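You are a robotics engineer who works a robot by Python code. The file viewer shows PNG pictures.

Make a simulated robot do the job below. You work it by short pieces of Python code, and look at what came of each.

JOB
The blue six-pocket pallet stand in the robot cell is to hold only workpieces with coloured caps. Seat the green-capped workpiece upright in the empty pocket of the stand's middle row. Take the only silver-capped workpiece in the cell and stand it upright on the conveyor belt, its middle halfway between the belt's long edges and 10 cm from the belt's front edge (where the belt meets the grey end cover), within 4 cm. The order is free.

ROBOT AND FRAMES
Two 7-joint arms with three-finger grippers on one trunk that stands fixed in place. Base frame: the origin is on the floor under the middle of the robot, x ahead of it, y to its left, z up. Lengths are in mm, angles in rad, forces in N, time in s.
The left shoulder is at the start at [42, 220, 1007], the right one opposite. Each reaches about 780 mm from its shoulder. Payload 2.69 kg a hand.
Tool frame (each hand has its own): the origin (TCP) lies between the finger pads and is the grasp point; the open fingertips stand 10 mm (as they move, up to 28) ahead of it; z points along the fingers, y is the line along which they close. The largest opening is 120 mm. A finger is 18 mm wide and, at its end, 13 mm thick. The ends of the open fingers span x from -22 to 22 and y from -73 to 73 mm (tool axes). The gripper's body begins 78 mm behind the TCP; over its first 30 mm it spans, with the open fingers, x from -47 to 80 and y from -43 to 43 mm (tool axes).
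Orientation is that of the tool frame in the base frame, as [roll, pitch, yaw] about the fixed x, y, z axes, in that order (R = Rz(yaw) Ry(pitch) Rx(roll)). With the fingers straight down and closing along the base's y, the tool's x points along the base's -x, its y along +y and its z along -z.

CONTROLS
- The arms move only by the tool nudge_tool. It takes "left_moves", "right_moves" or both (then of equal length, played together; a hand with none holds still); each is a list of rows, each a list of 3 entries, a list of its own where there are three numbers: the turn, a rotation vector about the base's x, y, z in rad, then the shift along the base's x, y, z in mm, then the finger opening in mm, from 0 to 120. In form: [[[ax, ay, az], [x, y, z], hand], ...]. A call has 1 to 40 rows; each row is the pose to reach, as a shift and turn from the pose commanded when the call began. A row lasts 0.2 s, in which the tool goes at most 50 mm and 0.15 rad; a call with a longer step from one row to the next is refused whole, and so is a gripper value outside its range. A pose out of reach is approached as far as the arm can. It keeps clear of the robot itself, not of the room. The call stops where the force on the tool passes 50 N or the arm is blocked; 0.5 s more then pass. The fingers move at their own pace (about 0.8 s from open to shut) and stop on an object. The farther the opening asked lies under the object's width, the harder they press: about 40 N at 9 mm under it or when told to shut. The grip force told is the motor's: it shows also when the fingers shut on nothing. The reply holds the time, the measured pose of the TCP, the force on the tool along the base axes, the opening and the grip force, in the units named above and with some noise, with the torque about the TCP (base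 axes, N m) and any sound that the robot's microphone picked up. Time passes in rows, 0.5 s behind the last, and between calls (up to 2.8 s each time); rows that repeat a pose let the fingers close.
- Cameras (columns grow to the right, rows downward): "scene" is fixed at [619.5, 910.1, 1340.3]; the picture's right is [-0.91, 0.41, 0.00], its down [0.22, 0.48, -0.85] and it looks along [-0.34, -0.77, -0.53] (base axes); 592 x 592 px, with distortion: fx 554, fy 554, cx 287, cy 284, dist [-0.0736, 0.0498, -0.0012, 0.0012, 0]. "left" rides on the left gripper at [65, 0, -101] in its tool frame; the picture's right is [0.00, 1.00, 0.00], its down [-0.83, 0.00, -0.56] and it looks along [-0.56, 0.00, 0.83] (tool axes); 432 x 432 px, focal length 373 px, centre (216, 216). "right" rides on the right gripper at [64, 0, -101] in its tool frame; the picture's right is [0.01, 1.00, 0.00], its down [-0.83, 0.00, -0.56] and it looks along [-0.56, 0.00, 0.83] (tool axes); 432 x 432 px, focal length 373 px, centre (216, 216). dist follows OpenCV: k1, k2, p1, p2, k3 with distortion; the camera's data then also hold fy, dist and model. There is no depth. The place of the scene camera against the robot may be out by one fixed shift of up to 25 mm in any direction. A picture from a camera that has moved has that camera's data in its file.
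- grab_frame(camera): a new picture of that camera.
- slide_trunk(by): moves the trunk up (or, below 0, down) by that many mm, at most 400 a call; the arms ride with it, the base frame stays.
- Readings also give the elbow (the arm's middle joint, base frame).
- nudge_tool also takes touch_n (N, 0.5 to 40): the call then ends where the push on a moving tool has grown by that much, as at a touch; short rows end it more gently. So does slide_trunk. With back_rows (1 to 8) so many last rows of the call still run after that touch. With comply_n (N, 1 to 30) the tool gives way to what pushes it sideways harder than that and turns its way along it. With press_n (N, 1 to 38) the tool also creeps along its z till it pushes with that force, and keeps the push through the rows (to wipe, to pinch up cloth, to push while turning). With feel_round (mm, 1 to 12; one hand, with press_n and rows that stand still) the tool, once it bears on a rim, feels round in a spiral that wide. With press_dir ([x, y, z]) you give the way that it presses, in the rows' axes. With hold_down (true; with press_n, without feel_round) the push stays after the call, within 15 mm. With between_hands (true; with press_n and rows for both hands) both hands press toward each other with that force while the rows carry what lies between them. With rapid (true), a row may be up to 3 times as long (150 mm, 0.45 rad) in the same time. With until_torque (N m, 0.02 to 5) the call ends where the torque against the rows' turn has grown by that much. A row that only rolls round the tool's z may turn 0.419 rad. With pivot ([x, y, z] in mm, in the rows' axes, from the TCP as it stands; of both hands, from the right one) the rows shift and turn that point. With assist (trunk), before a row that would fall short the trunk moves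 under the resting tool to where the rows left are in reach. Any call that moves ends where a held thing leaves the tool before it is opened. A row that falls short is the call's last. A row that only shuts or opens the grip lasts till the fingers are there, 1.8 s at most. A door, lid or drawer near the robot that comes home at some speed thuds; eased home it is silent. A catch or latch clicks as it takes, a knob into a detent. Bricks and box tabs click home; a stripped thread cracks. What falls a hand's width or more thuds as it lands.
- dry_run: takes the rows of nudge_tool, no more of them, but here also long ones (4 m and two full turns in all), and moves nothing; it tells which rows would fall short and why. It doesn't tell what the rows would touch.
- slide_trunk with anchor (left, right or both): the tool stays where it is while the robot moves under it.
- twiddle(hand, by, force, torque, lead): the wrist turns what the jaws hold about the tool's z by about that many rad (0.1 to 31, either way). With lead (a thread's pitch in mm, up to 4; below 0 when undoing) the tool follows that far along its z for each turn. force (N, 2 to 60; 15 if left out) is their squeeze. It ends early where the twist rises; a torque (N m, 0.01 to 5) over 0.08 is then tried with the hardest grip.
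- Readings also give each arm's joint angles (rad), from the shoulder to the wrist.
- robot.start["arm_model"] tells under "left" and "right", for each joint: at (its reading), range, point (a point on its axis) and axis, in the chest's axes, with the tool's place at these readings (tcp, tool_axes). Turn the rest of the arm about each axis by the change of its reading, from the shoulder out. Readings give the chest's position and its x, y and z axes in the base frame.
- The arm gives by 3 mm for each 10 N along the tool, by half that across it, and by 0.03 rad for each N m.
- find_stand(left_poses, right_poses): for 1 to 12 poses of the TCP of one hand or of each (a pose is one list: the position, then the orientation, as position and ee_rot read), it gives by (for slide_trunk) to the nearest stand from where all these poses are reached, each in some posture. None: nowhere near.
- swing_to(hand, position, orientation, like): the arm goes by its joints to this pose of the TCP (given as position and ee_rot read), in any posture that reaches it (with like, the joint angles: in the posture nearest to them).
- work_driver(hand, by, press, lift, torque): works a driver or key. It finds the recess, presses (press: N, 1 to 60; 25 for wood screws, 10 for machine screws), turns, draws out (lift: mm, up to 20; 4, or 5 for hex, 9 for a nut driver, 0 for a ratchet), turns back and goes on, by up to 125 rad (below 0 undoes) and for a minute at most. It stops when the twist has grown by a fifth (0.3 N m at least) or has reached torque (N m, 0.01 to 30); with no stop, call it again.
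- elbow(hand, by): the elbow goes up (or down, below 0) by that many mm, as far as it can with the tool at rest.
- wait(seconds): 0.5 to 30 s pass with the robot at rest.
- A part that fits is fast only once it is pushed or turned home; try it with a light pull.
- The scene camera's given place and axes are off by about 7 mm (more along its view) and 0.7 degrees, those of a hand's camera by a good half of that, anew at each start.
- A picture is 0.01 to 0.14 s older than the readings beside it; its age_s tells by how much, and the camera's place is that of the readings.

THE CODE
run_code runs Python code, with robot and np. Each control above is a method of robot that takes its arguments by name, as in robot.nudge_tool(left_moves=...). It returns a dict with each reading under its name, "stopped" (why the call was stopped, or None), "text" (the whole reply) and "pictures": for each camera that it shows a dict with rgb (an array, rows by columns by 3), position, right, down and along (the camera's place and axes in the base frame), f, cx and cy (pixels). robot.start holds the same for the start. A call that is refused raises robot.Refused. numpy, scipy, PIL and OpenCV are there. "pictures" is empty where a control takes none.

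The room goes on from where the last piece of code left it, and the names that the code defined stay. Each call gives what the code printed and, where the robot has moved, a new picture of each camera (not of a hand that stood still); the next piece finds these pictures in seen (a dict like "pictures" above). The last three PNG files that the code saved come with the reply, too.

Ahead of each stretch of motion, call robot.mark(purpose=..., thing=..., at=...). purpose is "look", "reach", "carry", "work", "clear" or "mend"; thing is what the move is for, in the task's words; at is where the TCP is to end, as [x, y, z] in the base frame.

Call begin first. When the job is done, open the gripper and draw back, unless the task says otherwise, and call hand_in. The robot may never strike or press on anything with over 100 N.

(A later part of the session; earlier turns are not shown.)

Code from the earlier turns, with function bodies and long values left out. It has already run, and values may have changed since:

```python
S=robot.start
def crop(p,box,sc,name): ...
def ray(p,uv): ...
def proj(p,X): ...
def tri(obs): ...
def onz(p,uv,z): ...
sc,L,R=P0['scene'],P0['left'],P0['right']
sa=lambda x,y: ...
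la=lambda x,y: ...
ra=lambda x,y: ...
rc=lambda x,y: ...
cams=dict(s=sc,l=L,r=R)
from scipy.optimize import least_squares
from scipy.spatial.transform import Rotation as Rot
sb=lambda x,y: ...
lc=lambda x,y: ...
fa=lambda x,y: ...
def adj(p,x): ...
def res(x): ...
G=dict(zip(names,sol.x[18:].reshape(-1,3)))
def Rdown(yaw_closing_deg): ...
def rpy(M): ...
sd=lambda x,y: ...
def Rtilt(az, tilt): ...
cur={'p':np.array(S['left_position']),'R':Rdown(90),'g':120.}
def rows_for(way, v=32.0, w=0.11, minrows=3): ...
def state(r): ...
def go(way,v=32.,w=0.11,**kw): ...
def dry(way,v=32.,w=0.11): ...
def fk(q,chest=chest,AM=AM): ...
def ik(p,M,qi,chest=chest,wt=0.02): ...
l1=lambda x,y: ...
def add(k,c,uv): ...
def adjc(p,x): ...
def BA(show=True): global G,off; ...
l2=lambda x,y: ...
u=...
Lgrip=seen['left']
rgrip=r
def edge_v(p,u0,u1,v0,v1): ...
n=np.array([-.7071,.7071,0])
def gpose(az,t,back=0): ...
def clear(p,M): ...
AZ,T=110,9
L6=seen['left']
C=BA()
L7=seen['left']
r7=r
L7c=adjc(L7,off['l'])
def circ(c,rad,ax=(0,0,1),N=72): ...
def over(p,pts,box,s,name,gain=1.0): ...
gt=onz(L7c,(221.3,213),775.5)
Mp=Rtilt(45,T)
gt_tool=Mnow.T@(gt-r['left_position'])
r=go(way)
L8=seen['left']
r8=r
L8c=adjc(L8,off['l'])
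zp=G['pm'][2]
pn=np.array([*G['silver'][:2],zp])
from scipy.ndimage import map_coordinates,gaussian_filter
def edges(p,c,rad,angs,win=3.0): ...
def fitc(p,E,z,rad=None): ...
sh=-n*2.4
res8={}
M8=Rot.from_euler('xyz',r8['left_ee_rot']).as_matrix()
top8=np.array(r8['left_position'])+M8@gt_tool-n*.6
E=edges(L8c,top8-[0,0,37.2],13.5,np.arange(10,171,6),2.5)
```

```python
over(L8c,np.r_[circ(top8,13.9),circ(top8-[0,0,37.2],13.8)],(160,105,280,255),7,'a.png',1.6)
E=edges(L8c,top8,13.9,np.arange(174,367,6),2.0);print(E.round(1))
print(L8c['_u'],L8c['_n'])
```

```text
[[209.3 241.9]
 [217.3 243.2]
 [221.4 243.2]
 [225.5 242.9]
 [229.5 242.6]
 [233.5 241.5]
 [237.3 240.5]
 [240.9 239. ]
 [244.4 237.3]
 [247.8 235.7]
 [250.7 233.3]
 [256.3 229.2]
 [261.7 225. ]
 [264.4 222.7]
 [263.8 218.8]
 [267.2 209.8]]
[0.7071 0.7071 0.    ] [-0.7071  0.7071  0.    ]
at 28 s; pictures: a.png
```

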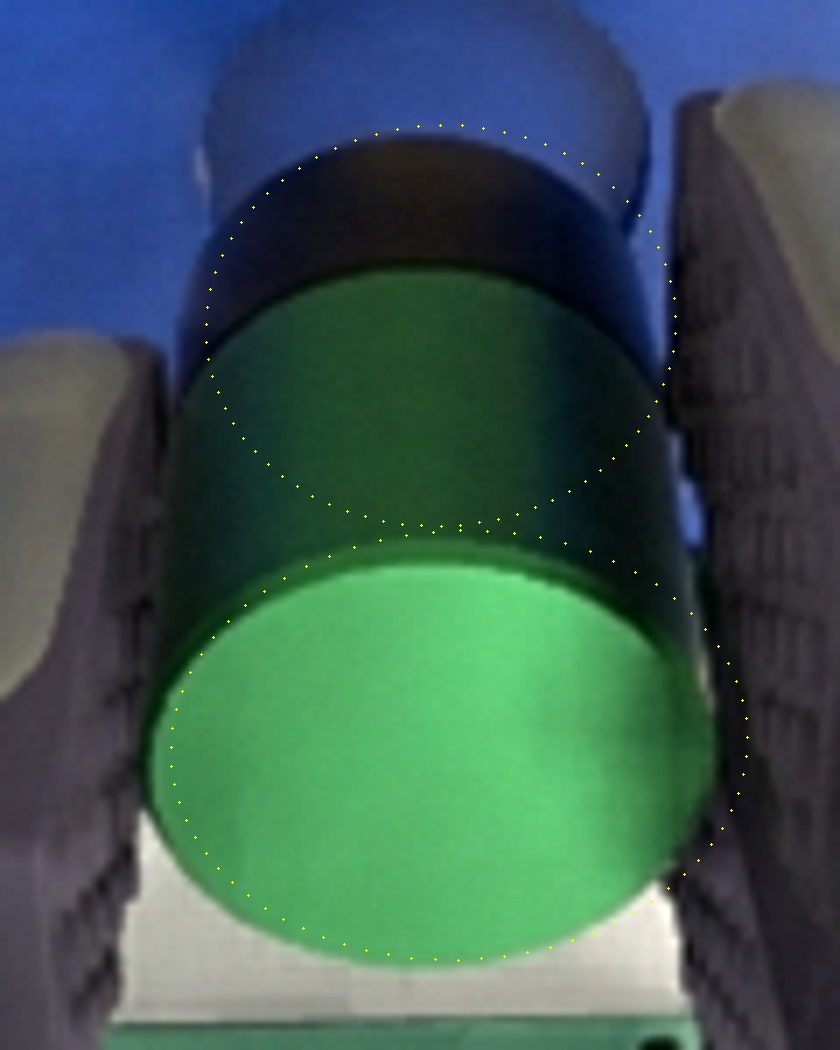

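```python
for nm,p,rr in (('L0',L,S),('Lg',Lgrip,rgrip),('L7',L7,r7),('L8',L8,r8)):
    M=Rot.from_euler('xyz',rr['left_ee_rot']).as_matrix();print(nm,(M.T@(p['position']-rr['left_position'])).round(1),(M.T@p['along']).round(4))
B7=np.c_[L7c['right'],L7c['down'],L7c['along']];B8=np.c_[L8c['right'],L8c['down'],L8c['along']]
top8=L8c['position']+B8@(B7.T@(np.array([621.6,231.3,775.5])-L7c['position']));print(top8,'axis',B8@B7.T@[0,0,1])
E=edges(L8c,top8,13.9,np.r_[np.arange(216,325,4)],2.0)
for dz in (-1,0,1):print('L8 top',dz,fitc(L8c,E,top8[2]+dz),fitc(L8c,E,top8[2]+dz,13.92))
E=edges(L8c,top8-[0,0,37.2],13.8,np.arange(20,161,5),2.5);print('L8 bot',fitc(L8c,E,top8[2]-37.2),fitc(L8c,E,top8[2]-37.2,13.83))
```

```text
L0 [  64.3    0.7 -100.7] [-0.5572 -0.0012  0.8304]
Lg [  64.    -0.  -102.3] [-5.577e-01 -8.000e-04  8.300e-01]
L7 [  64.6    1.5 -101.4] [-0.5542 -0.0038  0.8323]
L8 [ 6.43e+01 -1.00e-01 -1.01e+02] [-0.5552 -0.0024  0.8317]
[470.33726586 228.18238852 887.51681218] axis [-3.0053000e-04 -2.1080000e-05  9.9994613e-01]
L8 top -1 (array([471.06724007, 227.4576992 ,  14.1674479 ]), np.float64(0.0465200814408039)) (array([471.26894889, 227.2566504 ]), np.float64(0.060581580327635))
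L8 top 0 (array([470.41464539, 228.08898949,  14.01836461]), np.float64(0.04603044277055485)) (array([470.4947887 , 228.00872242]), np.float64(0.048563469588094335))
L8 top 1 (array([469.76205106, 228.7202798 ,  13.86928088]), np.float64(0.04554080466082752)) (array([469.72076886, 228.76169763]), np.float64(0.046147584919444595))
L8 bot (array([470.46867474, 228.09815662,  13.76712312]), np.float64(0.06212150118046988)) (array([470.52342261, 228.04681356]), np.float64(0.06447223699006227))
at 28 s; pictures: none, as the robot has not moved
```

```python
r=go([(cur['p']+[2.25,-0.55,-21.5],Mp,19)],v=12)
def relcheck(p):
    pc=adjc(p,off['l']);pc['_u']=u;pc['_n']=n
    out={}
    for k,c in dict(near=np.array([429.15,183.7,zp]),far=np.array([514.7,269.7,zp])).items():
        for win in (5,1.5):
            E=edges(pc,c,14.9,np.arange(0,360,8),win);x,sd_=fitc(pc,E,zp);c=np.array([x[0],x[1],zp])
        out[k]=x;print(k,len(E),x.round(2),round(sd_,2))
    a,b=out['near'][:2],out['far'][:2]
    mid=(a+b)/2+(np.array([472.70,227.52])-np.array([471.924,226.713]))
    B=np.c_[pc['right'],pc['down'],pc['along']]
    top=pc['position']+B@(B8.T@(np.array([470.45,228.07,887.5])-L8c['position']))
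    print('pitch',np.linalg.norm(a-b),'mid',mid.round(2),'top',top.round(2),'shift',(mid-top[:2]).round(2),'gap',top[2]-37.2-zp)
    over(pc,np.r_[circ([*mid,zp],14.9),circ(top,13.9),circ(top-[0,0,37.2],13.8)],(160,105,280,255),7,'a.png',1.8)
    return mid,top
L9=robot.grab_frame(camera='left')['pictures']['left']
mid,top=relcheck(L9)
over(L9,[],(170,95,270,195),9,'b.png',2.0)
```

```text
time_s: 28.8
left_position: [470.4, 232.1, 869.3]
left_ee_rot: [3.139, 0.158, 2.357]
left_force: [-1.2, 0.6, -0.3]
left_wrist_torque: [0.0, -0.01, 0.01]
left_grip_width: 26.9
left_finger_force: 31.9
left_joint angles: [2.409, 0.866, 1.216, 1.7, -1.288, -1.377, -0.009]
left_elbow: [234.2, 426.0, 1088.7]
right_position: [343.6, 1.9, 1057.3]
right_ee_rot: [-3.141, 0.0, -3.141]
right_force: [-0.4, -1.2, -0.7]
right_wrist_torque: [0.0, 0.0, 0.03]
right_grip_width: 120.2
right_finger_force: 0.0
right_joint angles: [2.667, 0.176, 1.602, 1.422, 2.253, 1.805, -1.803]
right_elbow: [262.0, -243.3, 1198.9]
left joints allow a turn about the tool's z of: [2.967, -3.665]
trunk travel left (down, up): [-374.0, 64.0]
chest position: [23.1, -0.2, 1015.4]
chest axes: [[0.9262, 0.0, -0.377], [0.0, 1.0, 0.0], [0.377, 0.0, 0.9262]]
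near 45 [429.11 185.76  14.9 ] 0.07
far 43 [514.49 271.72  14.85] 0.13
pitch 121.15383127032318 mid [472.57 229.55] top [473.98 229.95 863.94] shift [-1.41 -0.41] gap 0.9832834375441735
at 29 s; pictures: scene, left, a.png, b.png
```

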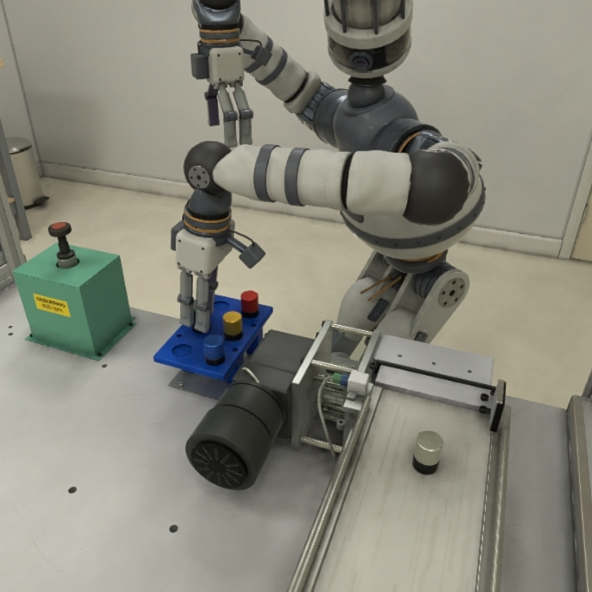

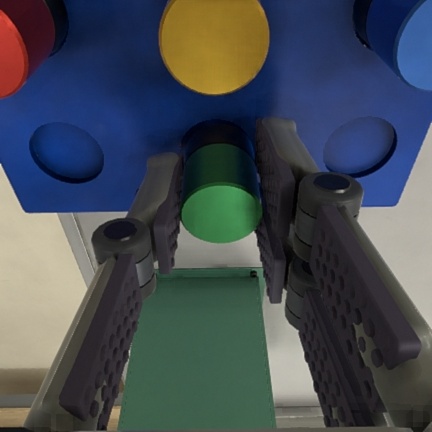

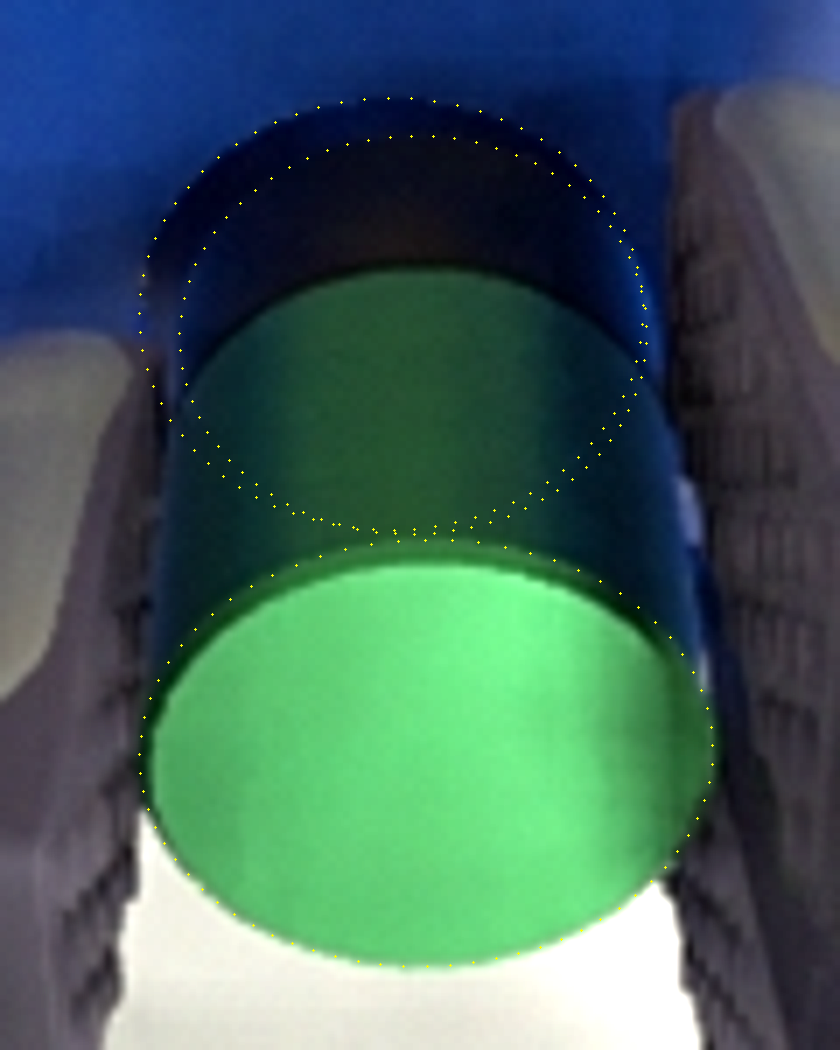

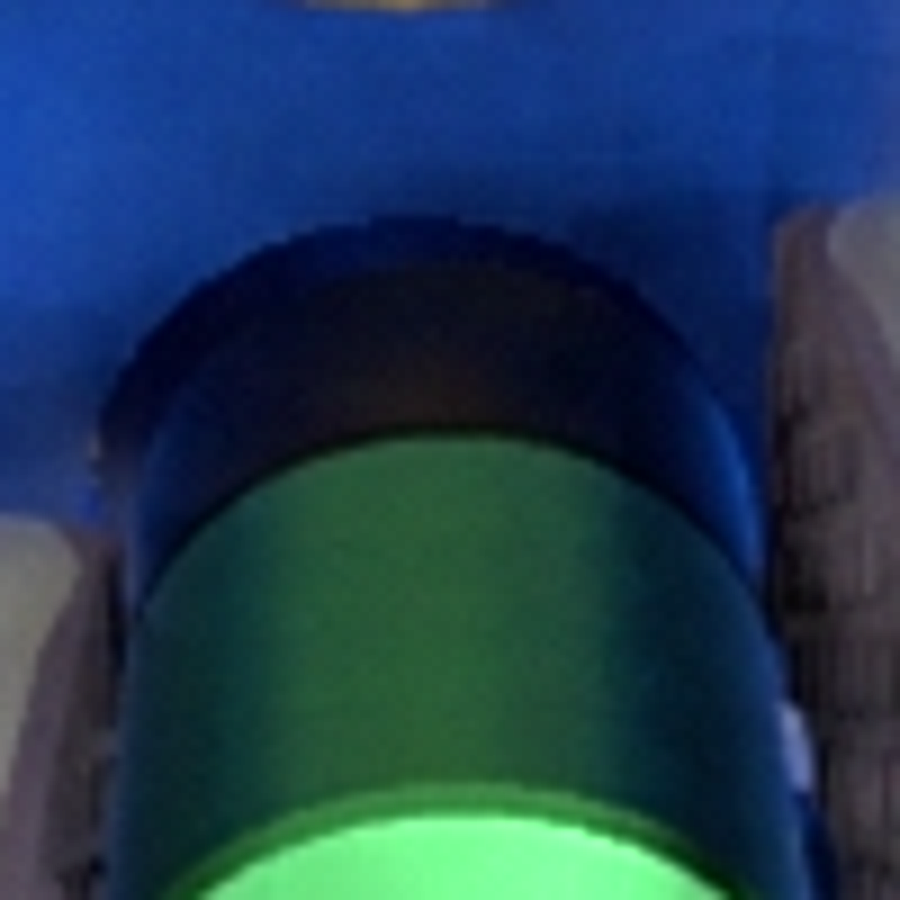

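```python
dx,dy=-1.3,-0.45
rows=[[[0,0,0],[dx,dy,dz],19] for dz in (0,-0.8,-2,-3.2,-4.4,-5.6,-6.8,-8)]
r=robot.nudge_tool(left_moves=rows,touch_n=4.0);print(r['text'])
L10=robot.grab_frame(camera='left')['pictures']['left']
mid,top=relcheck(L10)
over(L10,[],(170,95,270,195),9,'b.png',2.0)
```

```text
time_s: 30.6
left_position: [466.0, 231.1, 867.2]
left_ee_rot: [3.139, 0.158, 2.357]
left_force: [0.1, -0.4, 0.4]
left_wrist_torque: [-0.02, -0.02, 0.01]
left_grip_width: 26.9
left_finger_force: 31.5
left_joint angles: [2.41, 0.873, 1.211, 1.716, -1.29, -1.37, 0.0]
left_elbow: [231.9, 425.2, 1088.0]
right_position: [343.5, 1.9, 1057.3]
right_ee_rot: [-3.141, 0.0, -3.141]
right_force: [0.2, 0.4, 0.0]
right_wrist_torque: [-0.02, -0.05, -0.01]
right_grip_width: 120.2
right_finger_force: 0.1
right_joint angles: [2.667, 0.176, 1.602, 1.422, 2.253, 1.805, -1.803]
right_elbow: [262.0, -243.3, 1198.9]
left joints allow a turn about the tool's z of: [2.967, -3.665]
trunk travel left (down, up): [-375.0, 63.0]
chest position: [23.0, -0.2, 1015.4]
chest axes: [[0.9262, 0.0, -0.377], [0.0, 1.0, 0.0], [0.377, 0.0, 0.9262]]
stopped in row 6 (left hand): the force on the tool changed by as much as was asked; the commanded pose now lies on the row's line, as far along as the tool got
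near 45 [429.82 183.5   15.1 ] 0.09
far 40 [516.08 270.39  15.01] 0.17
pitch 122.44164010562756 mid [473.73 227.75] top [471.62 228.4  863.27] shift [ 2.1  -0.66] gap 0.31831185346231905
at 31 s; pictures: scene, a.png, b.png
```

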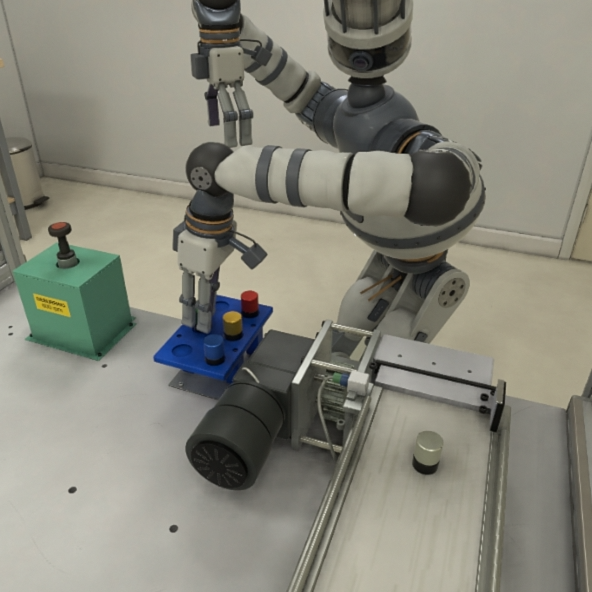

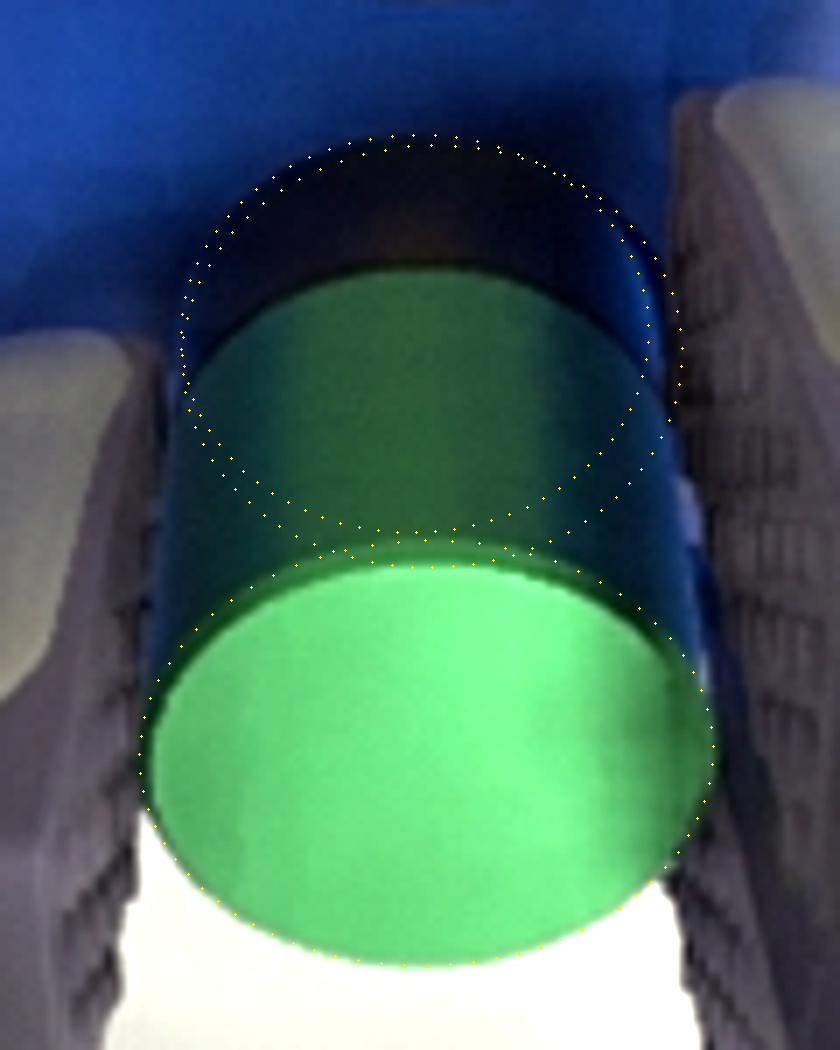

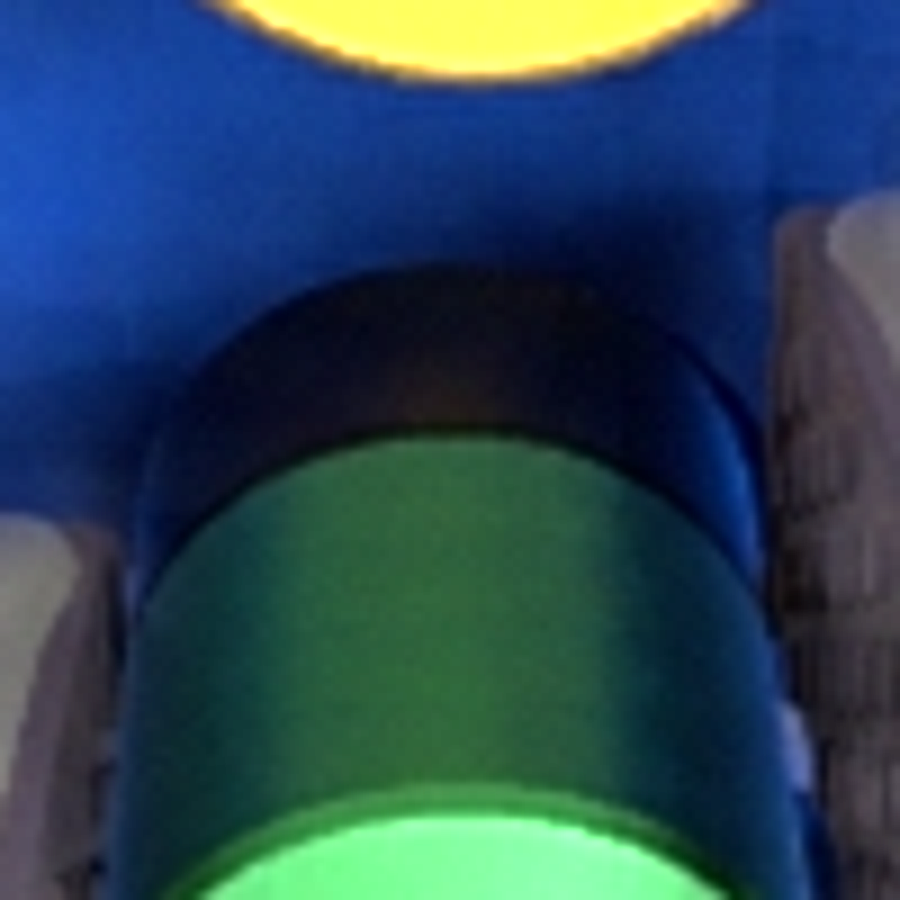

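```python
robot.mark(purpose="work",thing="seat the green-capped workpiece in the middle-row pocket",at=[467.6,230.8,864.5])
r=robot.nudge_tool(left_moves=[[[0,0,0],[0,0,0],19]]*3,press_n=8,press_dir=[0,0,-1],feel_round=3);print(r['text'])
L11=robot.grab_frame(camera='left')['pictures']['left']
mid,top=relcheck(L11)
over(L11,[],(170,95,270,195),9,'b.png',2.0)
```

```text
time_s: 40.5
left_position: [469.9, 231.7, 863.9]
left_ee_rot: [-3.134, 0.179, 2.382]
left_force: [-0.2, -2.7, -1.6]
left_mean force: [0.28, 0.77, 7.17]
left_wrist_torque: [-0.08, 0.01, 0.0]
left_grip_width: 26.9
left_finger_force: 32.0
left_joint angles: [2.426, 0.885, 1.178, 1.726, -1.283, -1.328, 0.012]
left_elbow: [231.3, 427.9, 1090.2]
right_position: [343.5, 1.8, 1057.6]
right_ee_rot: [-3.141, 0.0, -3.141]
right_force: [-0.2, -0.6, 0.5]
right_mean force: [0.19, 0.03, 0.02]
right_wrist_torque: [0.02, 0.01, -0.01]
right_grip_width: 120.2
right_finger_force: 0.1
right_joint angles: [2.667, 0.176, 1.602, 1.421, 2.253, 1.805, -1.803]
right_elbow: [262.0, -243.3, 1198.9]
left joints allow a turn about the tool's z of: [2.967, -4.538]
the left tool went since the first touch: [1.5, 1.4, -3.8]
trunk travel left (down, up): [-375.0, 63.0]
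chest position: [23.1, -0.3, 1015.3]
chest axes: [[0.9261, 0.0001, -0.3773], [0.0, 1.0, 0.0001], [0.3773, -0.0001, 0.9261]]
stopped in row 3 (left hand): it sank and bears again, or is held from two sides; the commanded pose is now the measured one
near 45 [429.43 183.58  15.01] 0.08
far 39 [515.53 270.07  15.  ] 0.14
pitch 122.03340091930197 mid [473.26 227.63] top [472.76 229.12 859.09] shift [ 0.49 -1.48] gap -3.868877829041253
at 41 s; pictures: scene, left, a.png, b.png
```

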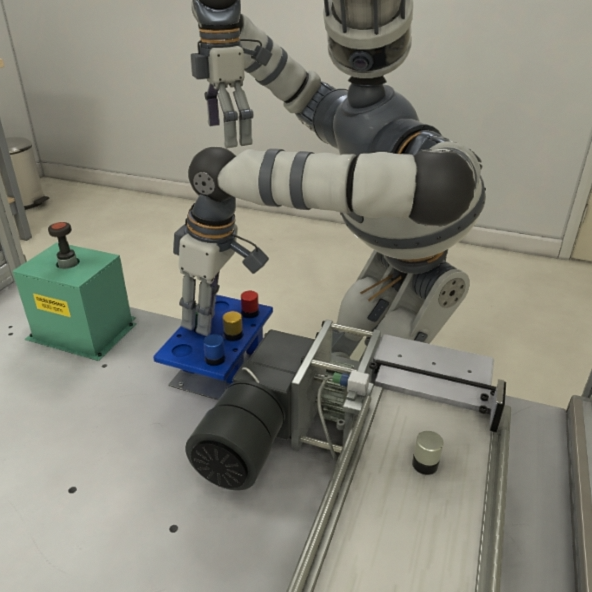

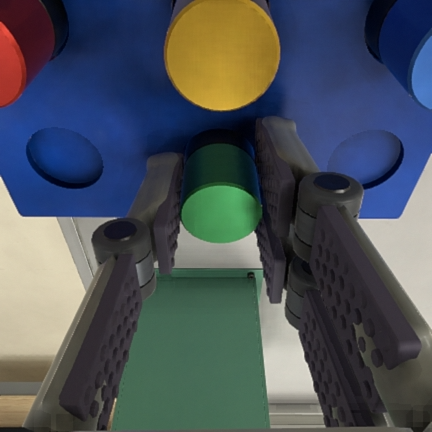

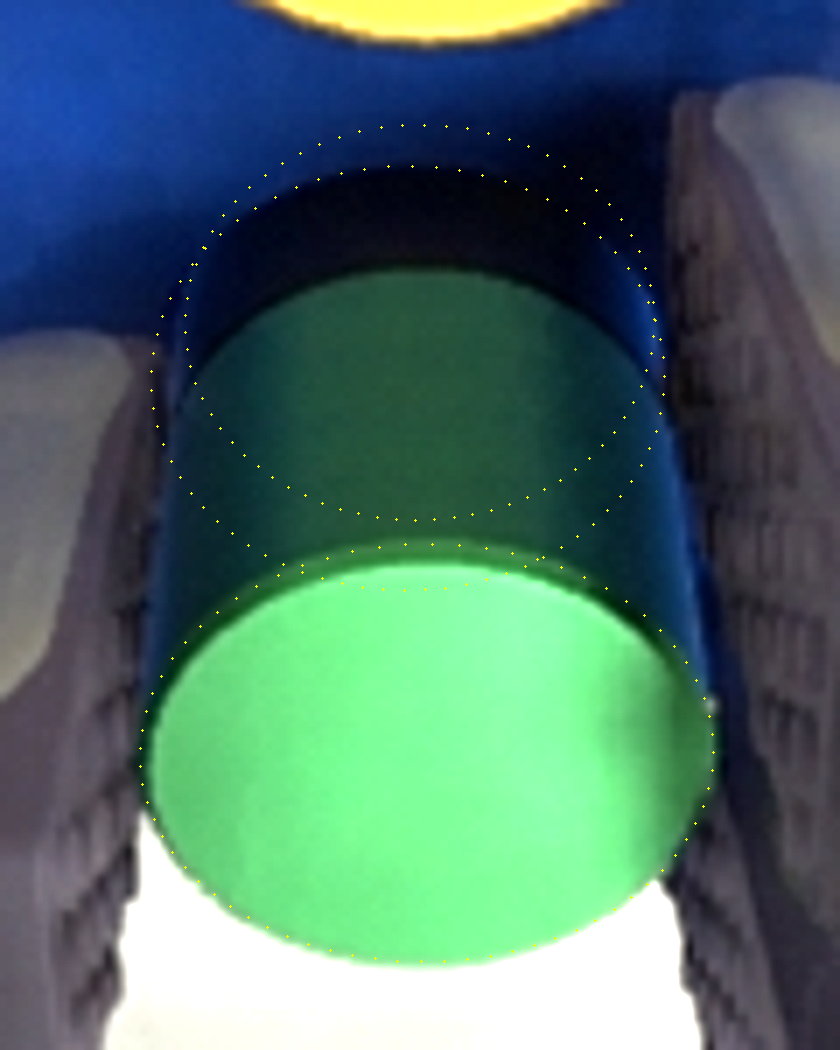

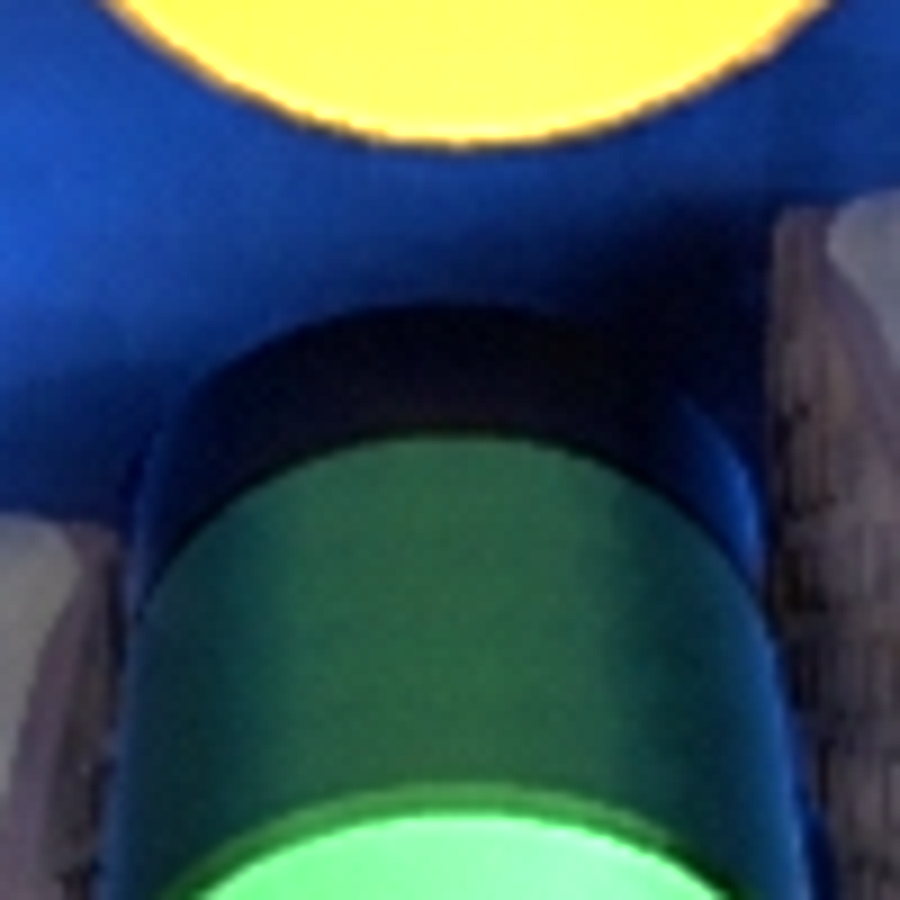

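```python
cur.update(p=np.array(r['left_position']),R=Rot.from_euler('xyz',r['left_ee_rot']).as_matrix())
p=cur['p'].copy();pe=np.array([450,255,985.])
robot.mark(purpose="clear",thing="green-capped workpiece",at=[float(x) for x in pe])
r=robot.nudge_tool(left_moves=[[[0,0,0],[0,0,0],52]]);cur['g']=52.
print(r['left_grip_width'],r['left_force'],r['stopped'])
way=[(p+[-2,2,55],cur['R'],52),(pe,Rtilt(45,5),100)]
d=dry(way);print(d)
if 'every row' in d[1]: r=go(way)
```

```text
52.2 [0.6, 1.2, -0.5] None
(6, 'every row is in reach')
time_s: 43.1
left_position: [448.1, 255.8, 985.3]
left_ee_rot: [3.137, 0.084, 2.35]
left_force: [0.2, 0.0, -0.3]
left_wrist_torque: [-0.02, 0.0, -0.01]
left_grip_width: 99.5
left_finger_force: 0.0
left_joint angles: [2.639, 0.824, 1.251, 1.543, -1.121, -1.693, -0.098]
left_elbow: [216.4, 417.4, 1135.7]
right_position: [343.5, 1.8, 1057.3]
right_ee_rot: [-3.141, 0.0, -3.141]
right_force: [-0.1, 0.8, -0.1]
right_wrist_torque: [-0.02, 0.0, 0.01]
right_grip_width: 120.2
right_finger_force: 0.1
right_joint angles: [2.665, 0.176, 1.6, 1.422, 2.253, 1.803, -1.803]
right_elbow: [263.1, -243.5, 1199.5]
left joints allow a turn about the tool's z of: [2.967, -3.142]
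trunk travel left (down, up): [-375.0, 63.0]
chest position: [22.8, -0.3, 1015.9]
chest axes: [[0.9267, 0.0, -0.3758], [0.0, 1.0, 0.0001], [0.3758, -0.0001, 0.9267]]
at 43 s; pictures: scene, left
```

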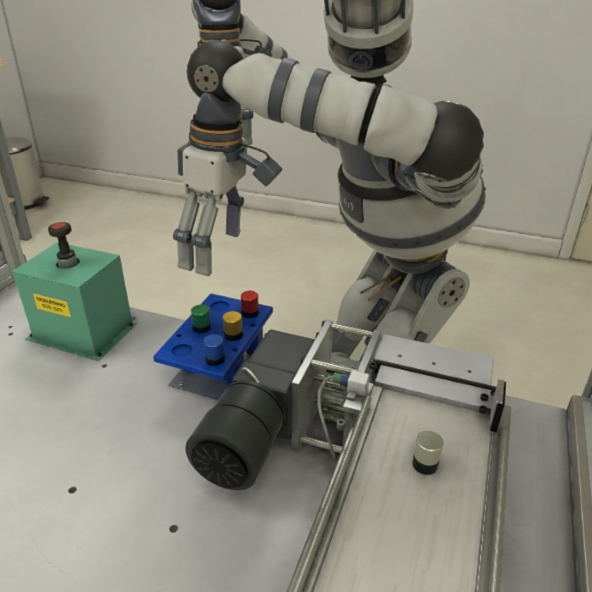

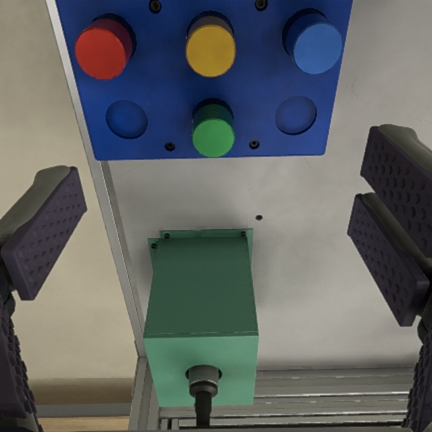

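```python
Lf=adjc(seen['left'],off['l']);Lf['_u']=u;Lf['_n']=n
sf=dict(C['s']);sf['rgb']=seen['scene']['rgb']
cs={}
for k,uv in dict(near=(126.5,119.5),far=(296,115)).items():
    c=onz(Lf,uv,zp)
    for win in (3,1.5):
        x,_=fitc(Lf,edges(Lf,c,14.9,np.arange(0,360,8),win),zp);c=np.array([*x[:2],zp])
    cs[k]=c[:2]
mid=(cs['near']+cs['far'])/2+[.78,.81]
c=onz(Lf,(213,137),859.4)
for win in (3,1.5):
    x,e=fitc(Lf,edges(Lf,c,13.9,np.arange(170,371,6),win),859.4);c=np.array([*x[:2],859.4])
print('pocket',mid.round(1),'green top',x.round(1),e)
over(Lf,[],(170,85,260,170),9,'a.png',1.6)
over(sf,[],(150,280,285,385),7,'b.png',1.2)
sp=onz(sf,(429.8,441),887.6);a=onz(sf,sd(163,198),850.4);e1=onz(sf,sd(920,520),850.4)
print('silver along',(sp-a)@u,'across',(sp-a)@n,'width',(e1-a)@n)
over(sf,[],(350,360,520,500),5,'c.png')
```

```text
pocket [471.9 228.5] green top [472.1 228.5  13.4] 0.3589686857378264
silver along 102.7809538486607 across 69.68135698332046 width 135.17273417005282
at 43 s; pictures: a.png, b.png, c.png
```

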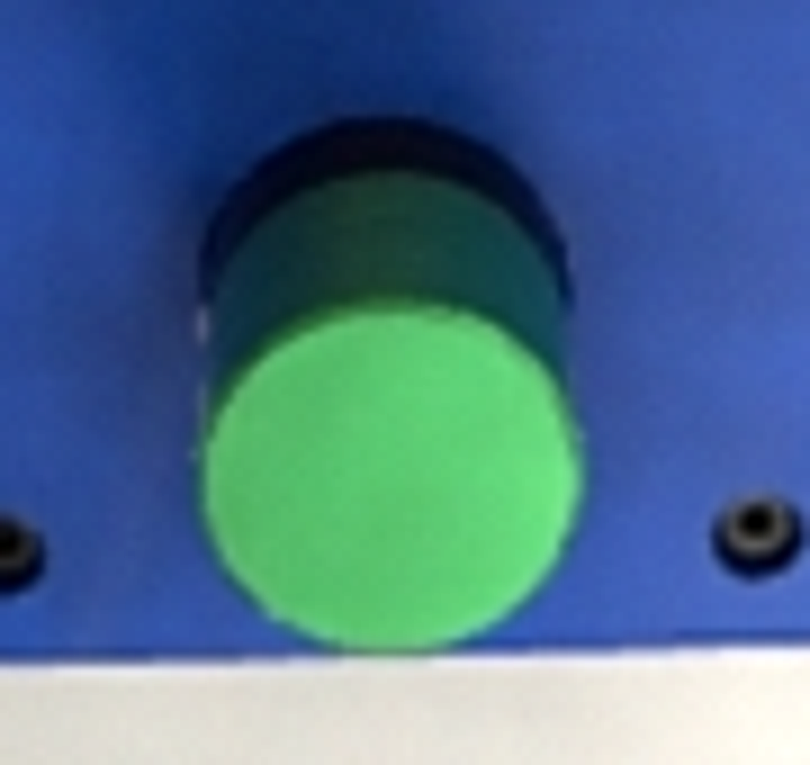

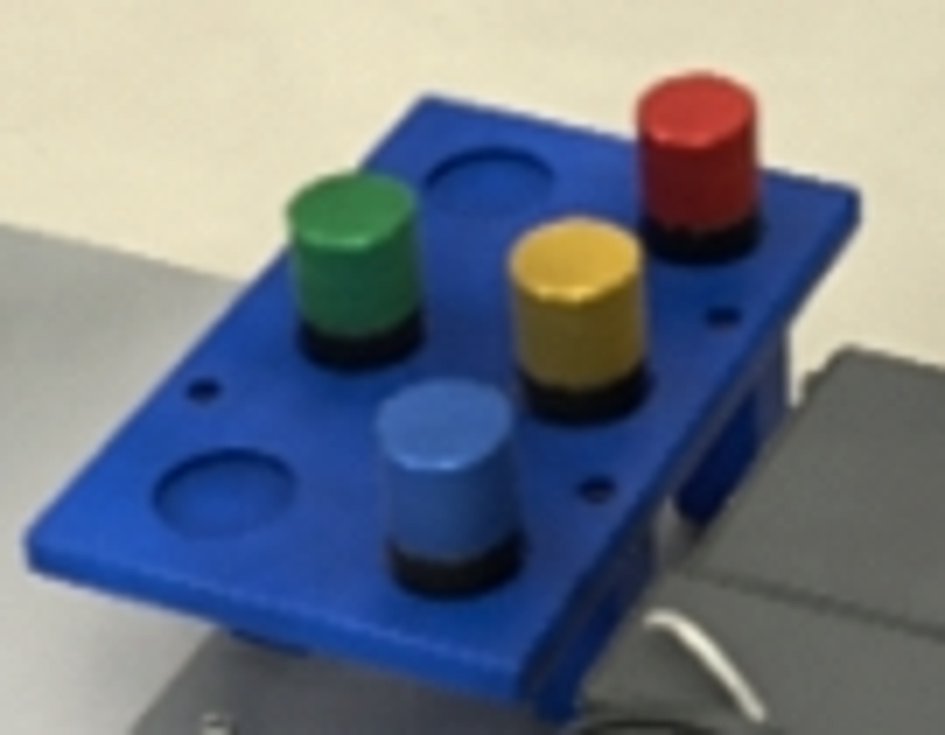

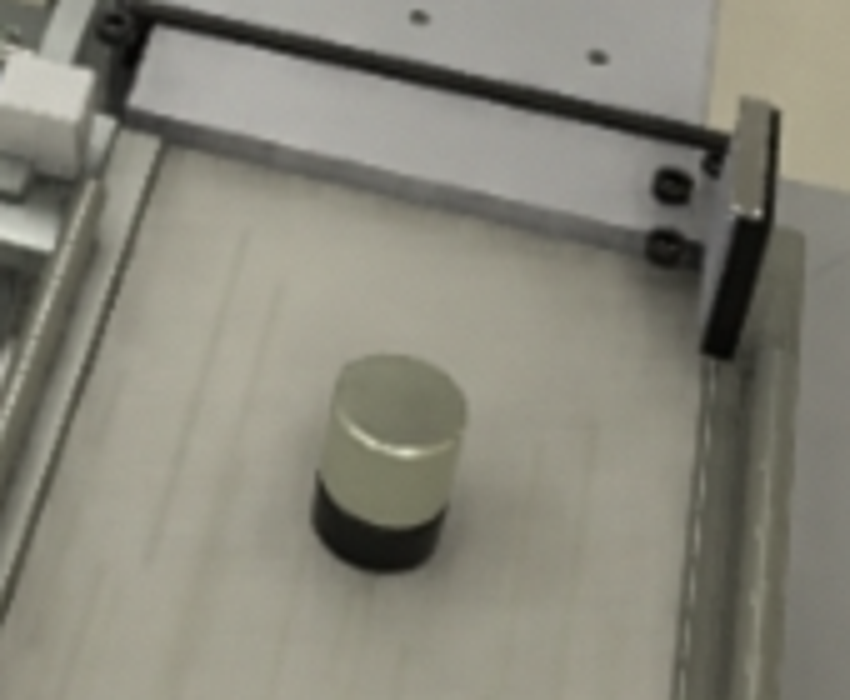

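Request:
hand_in()

```text
Handed in.
```

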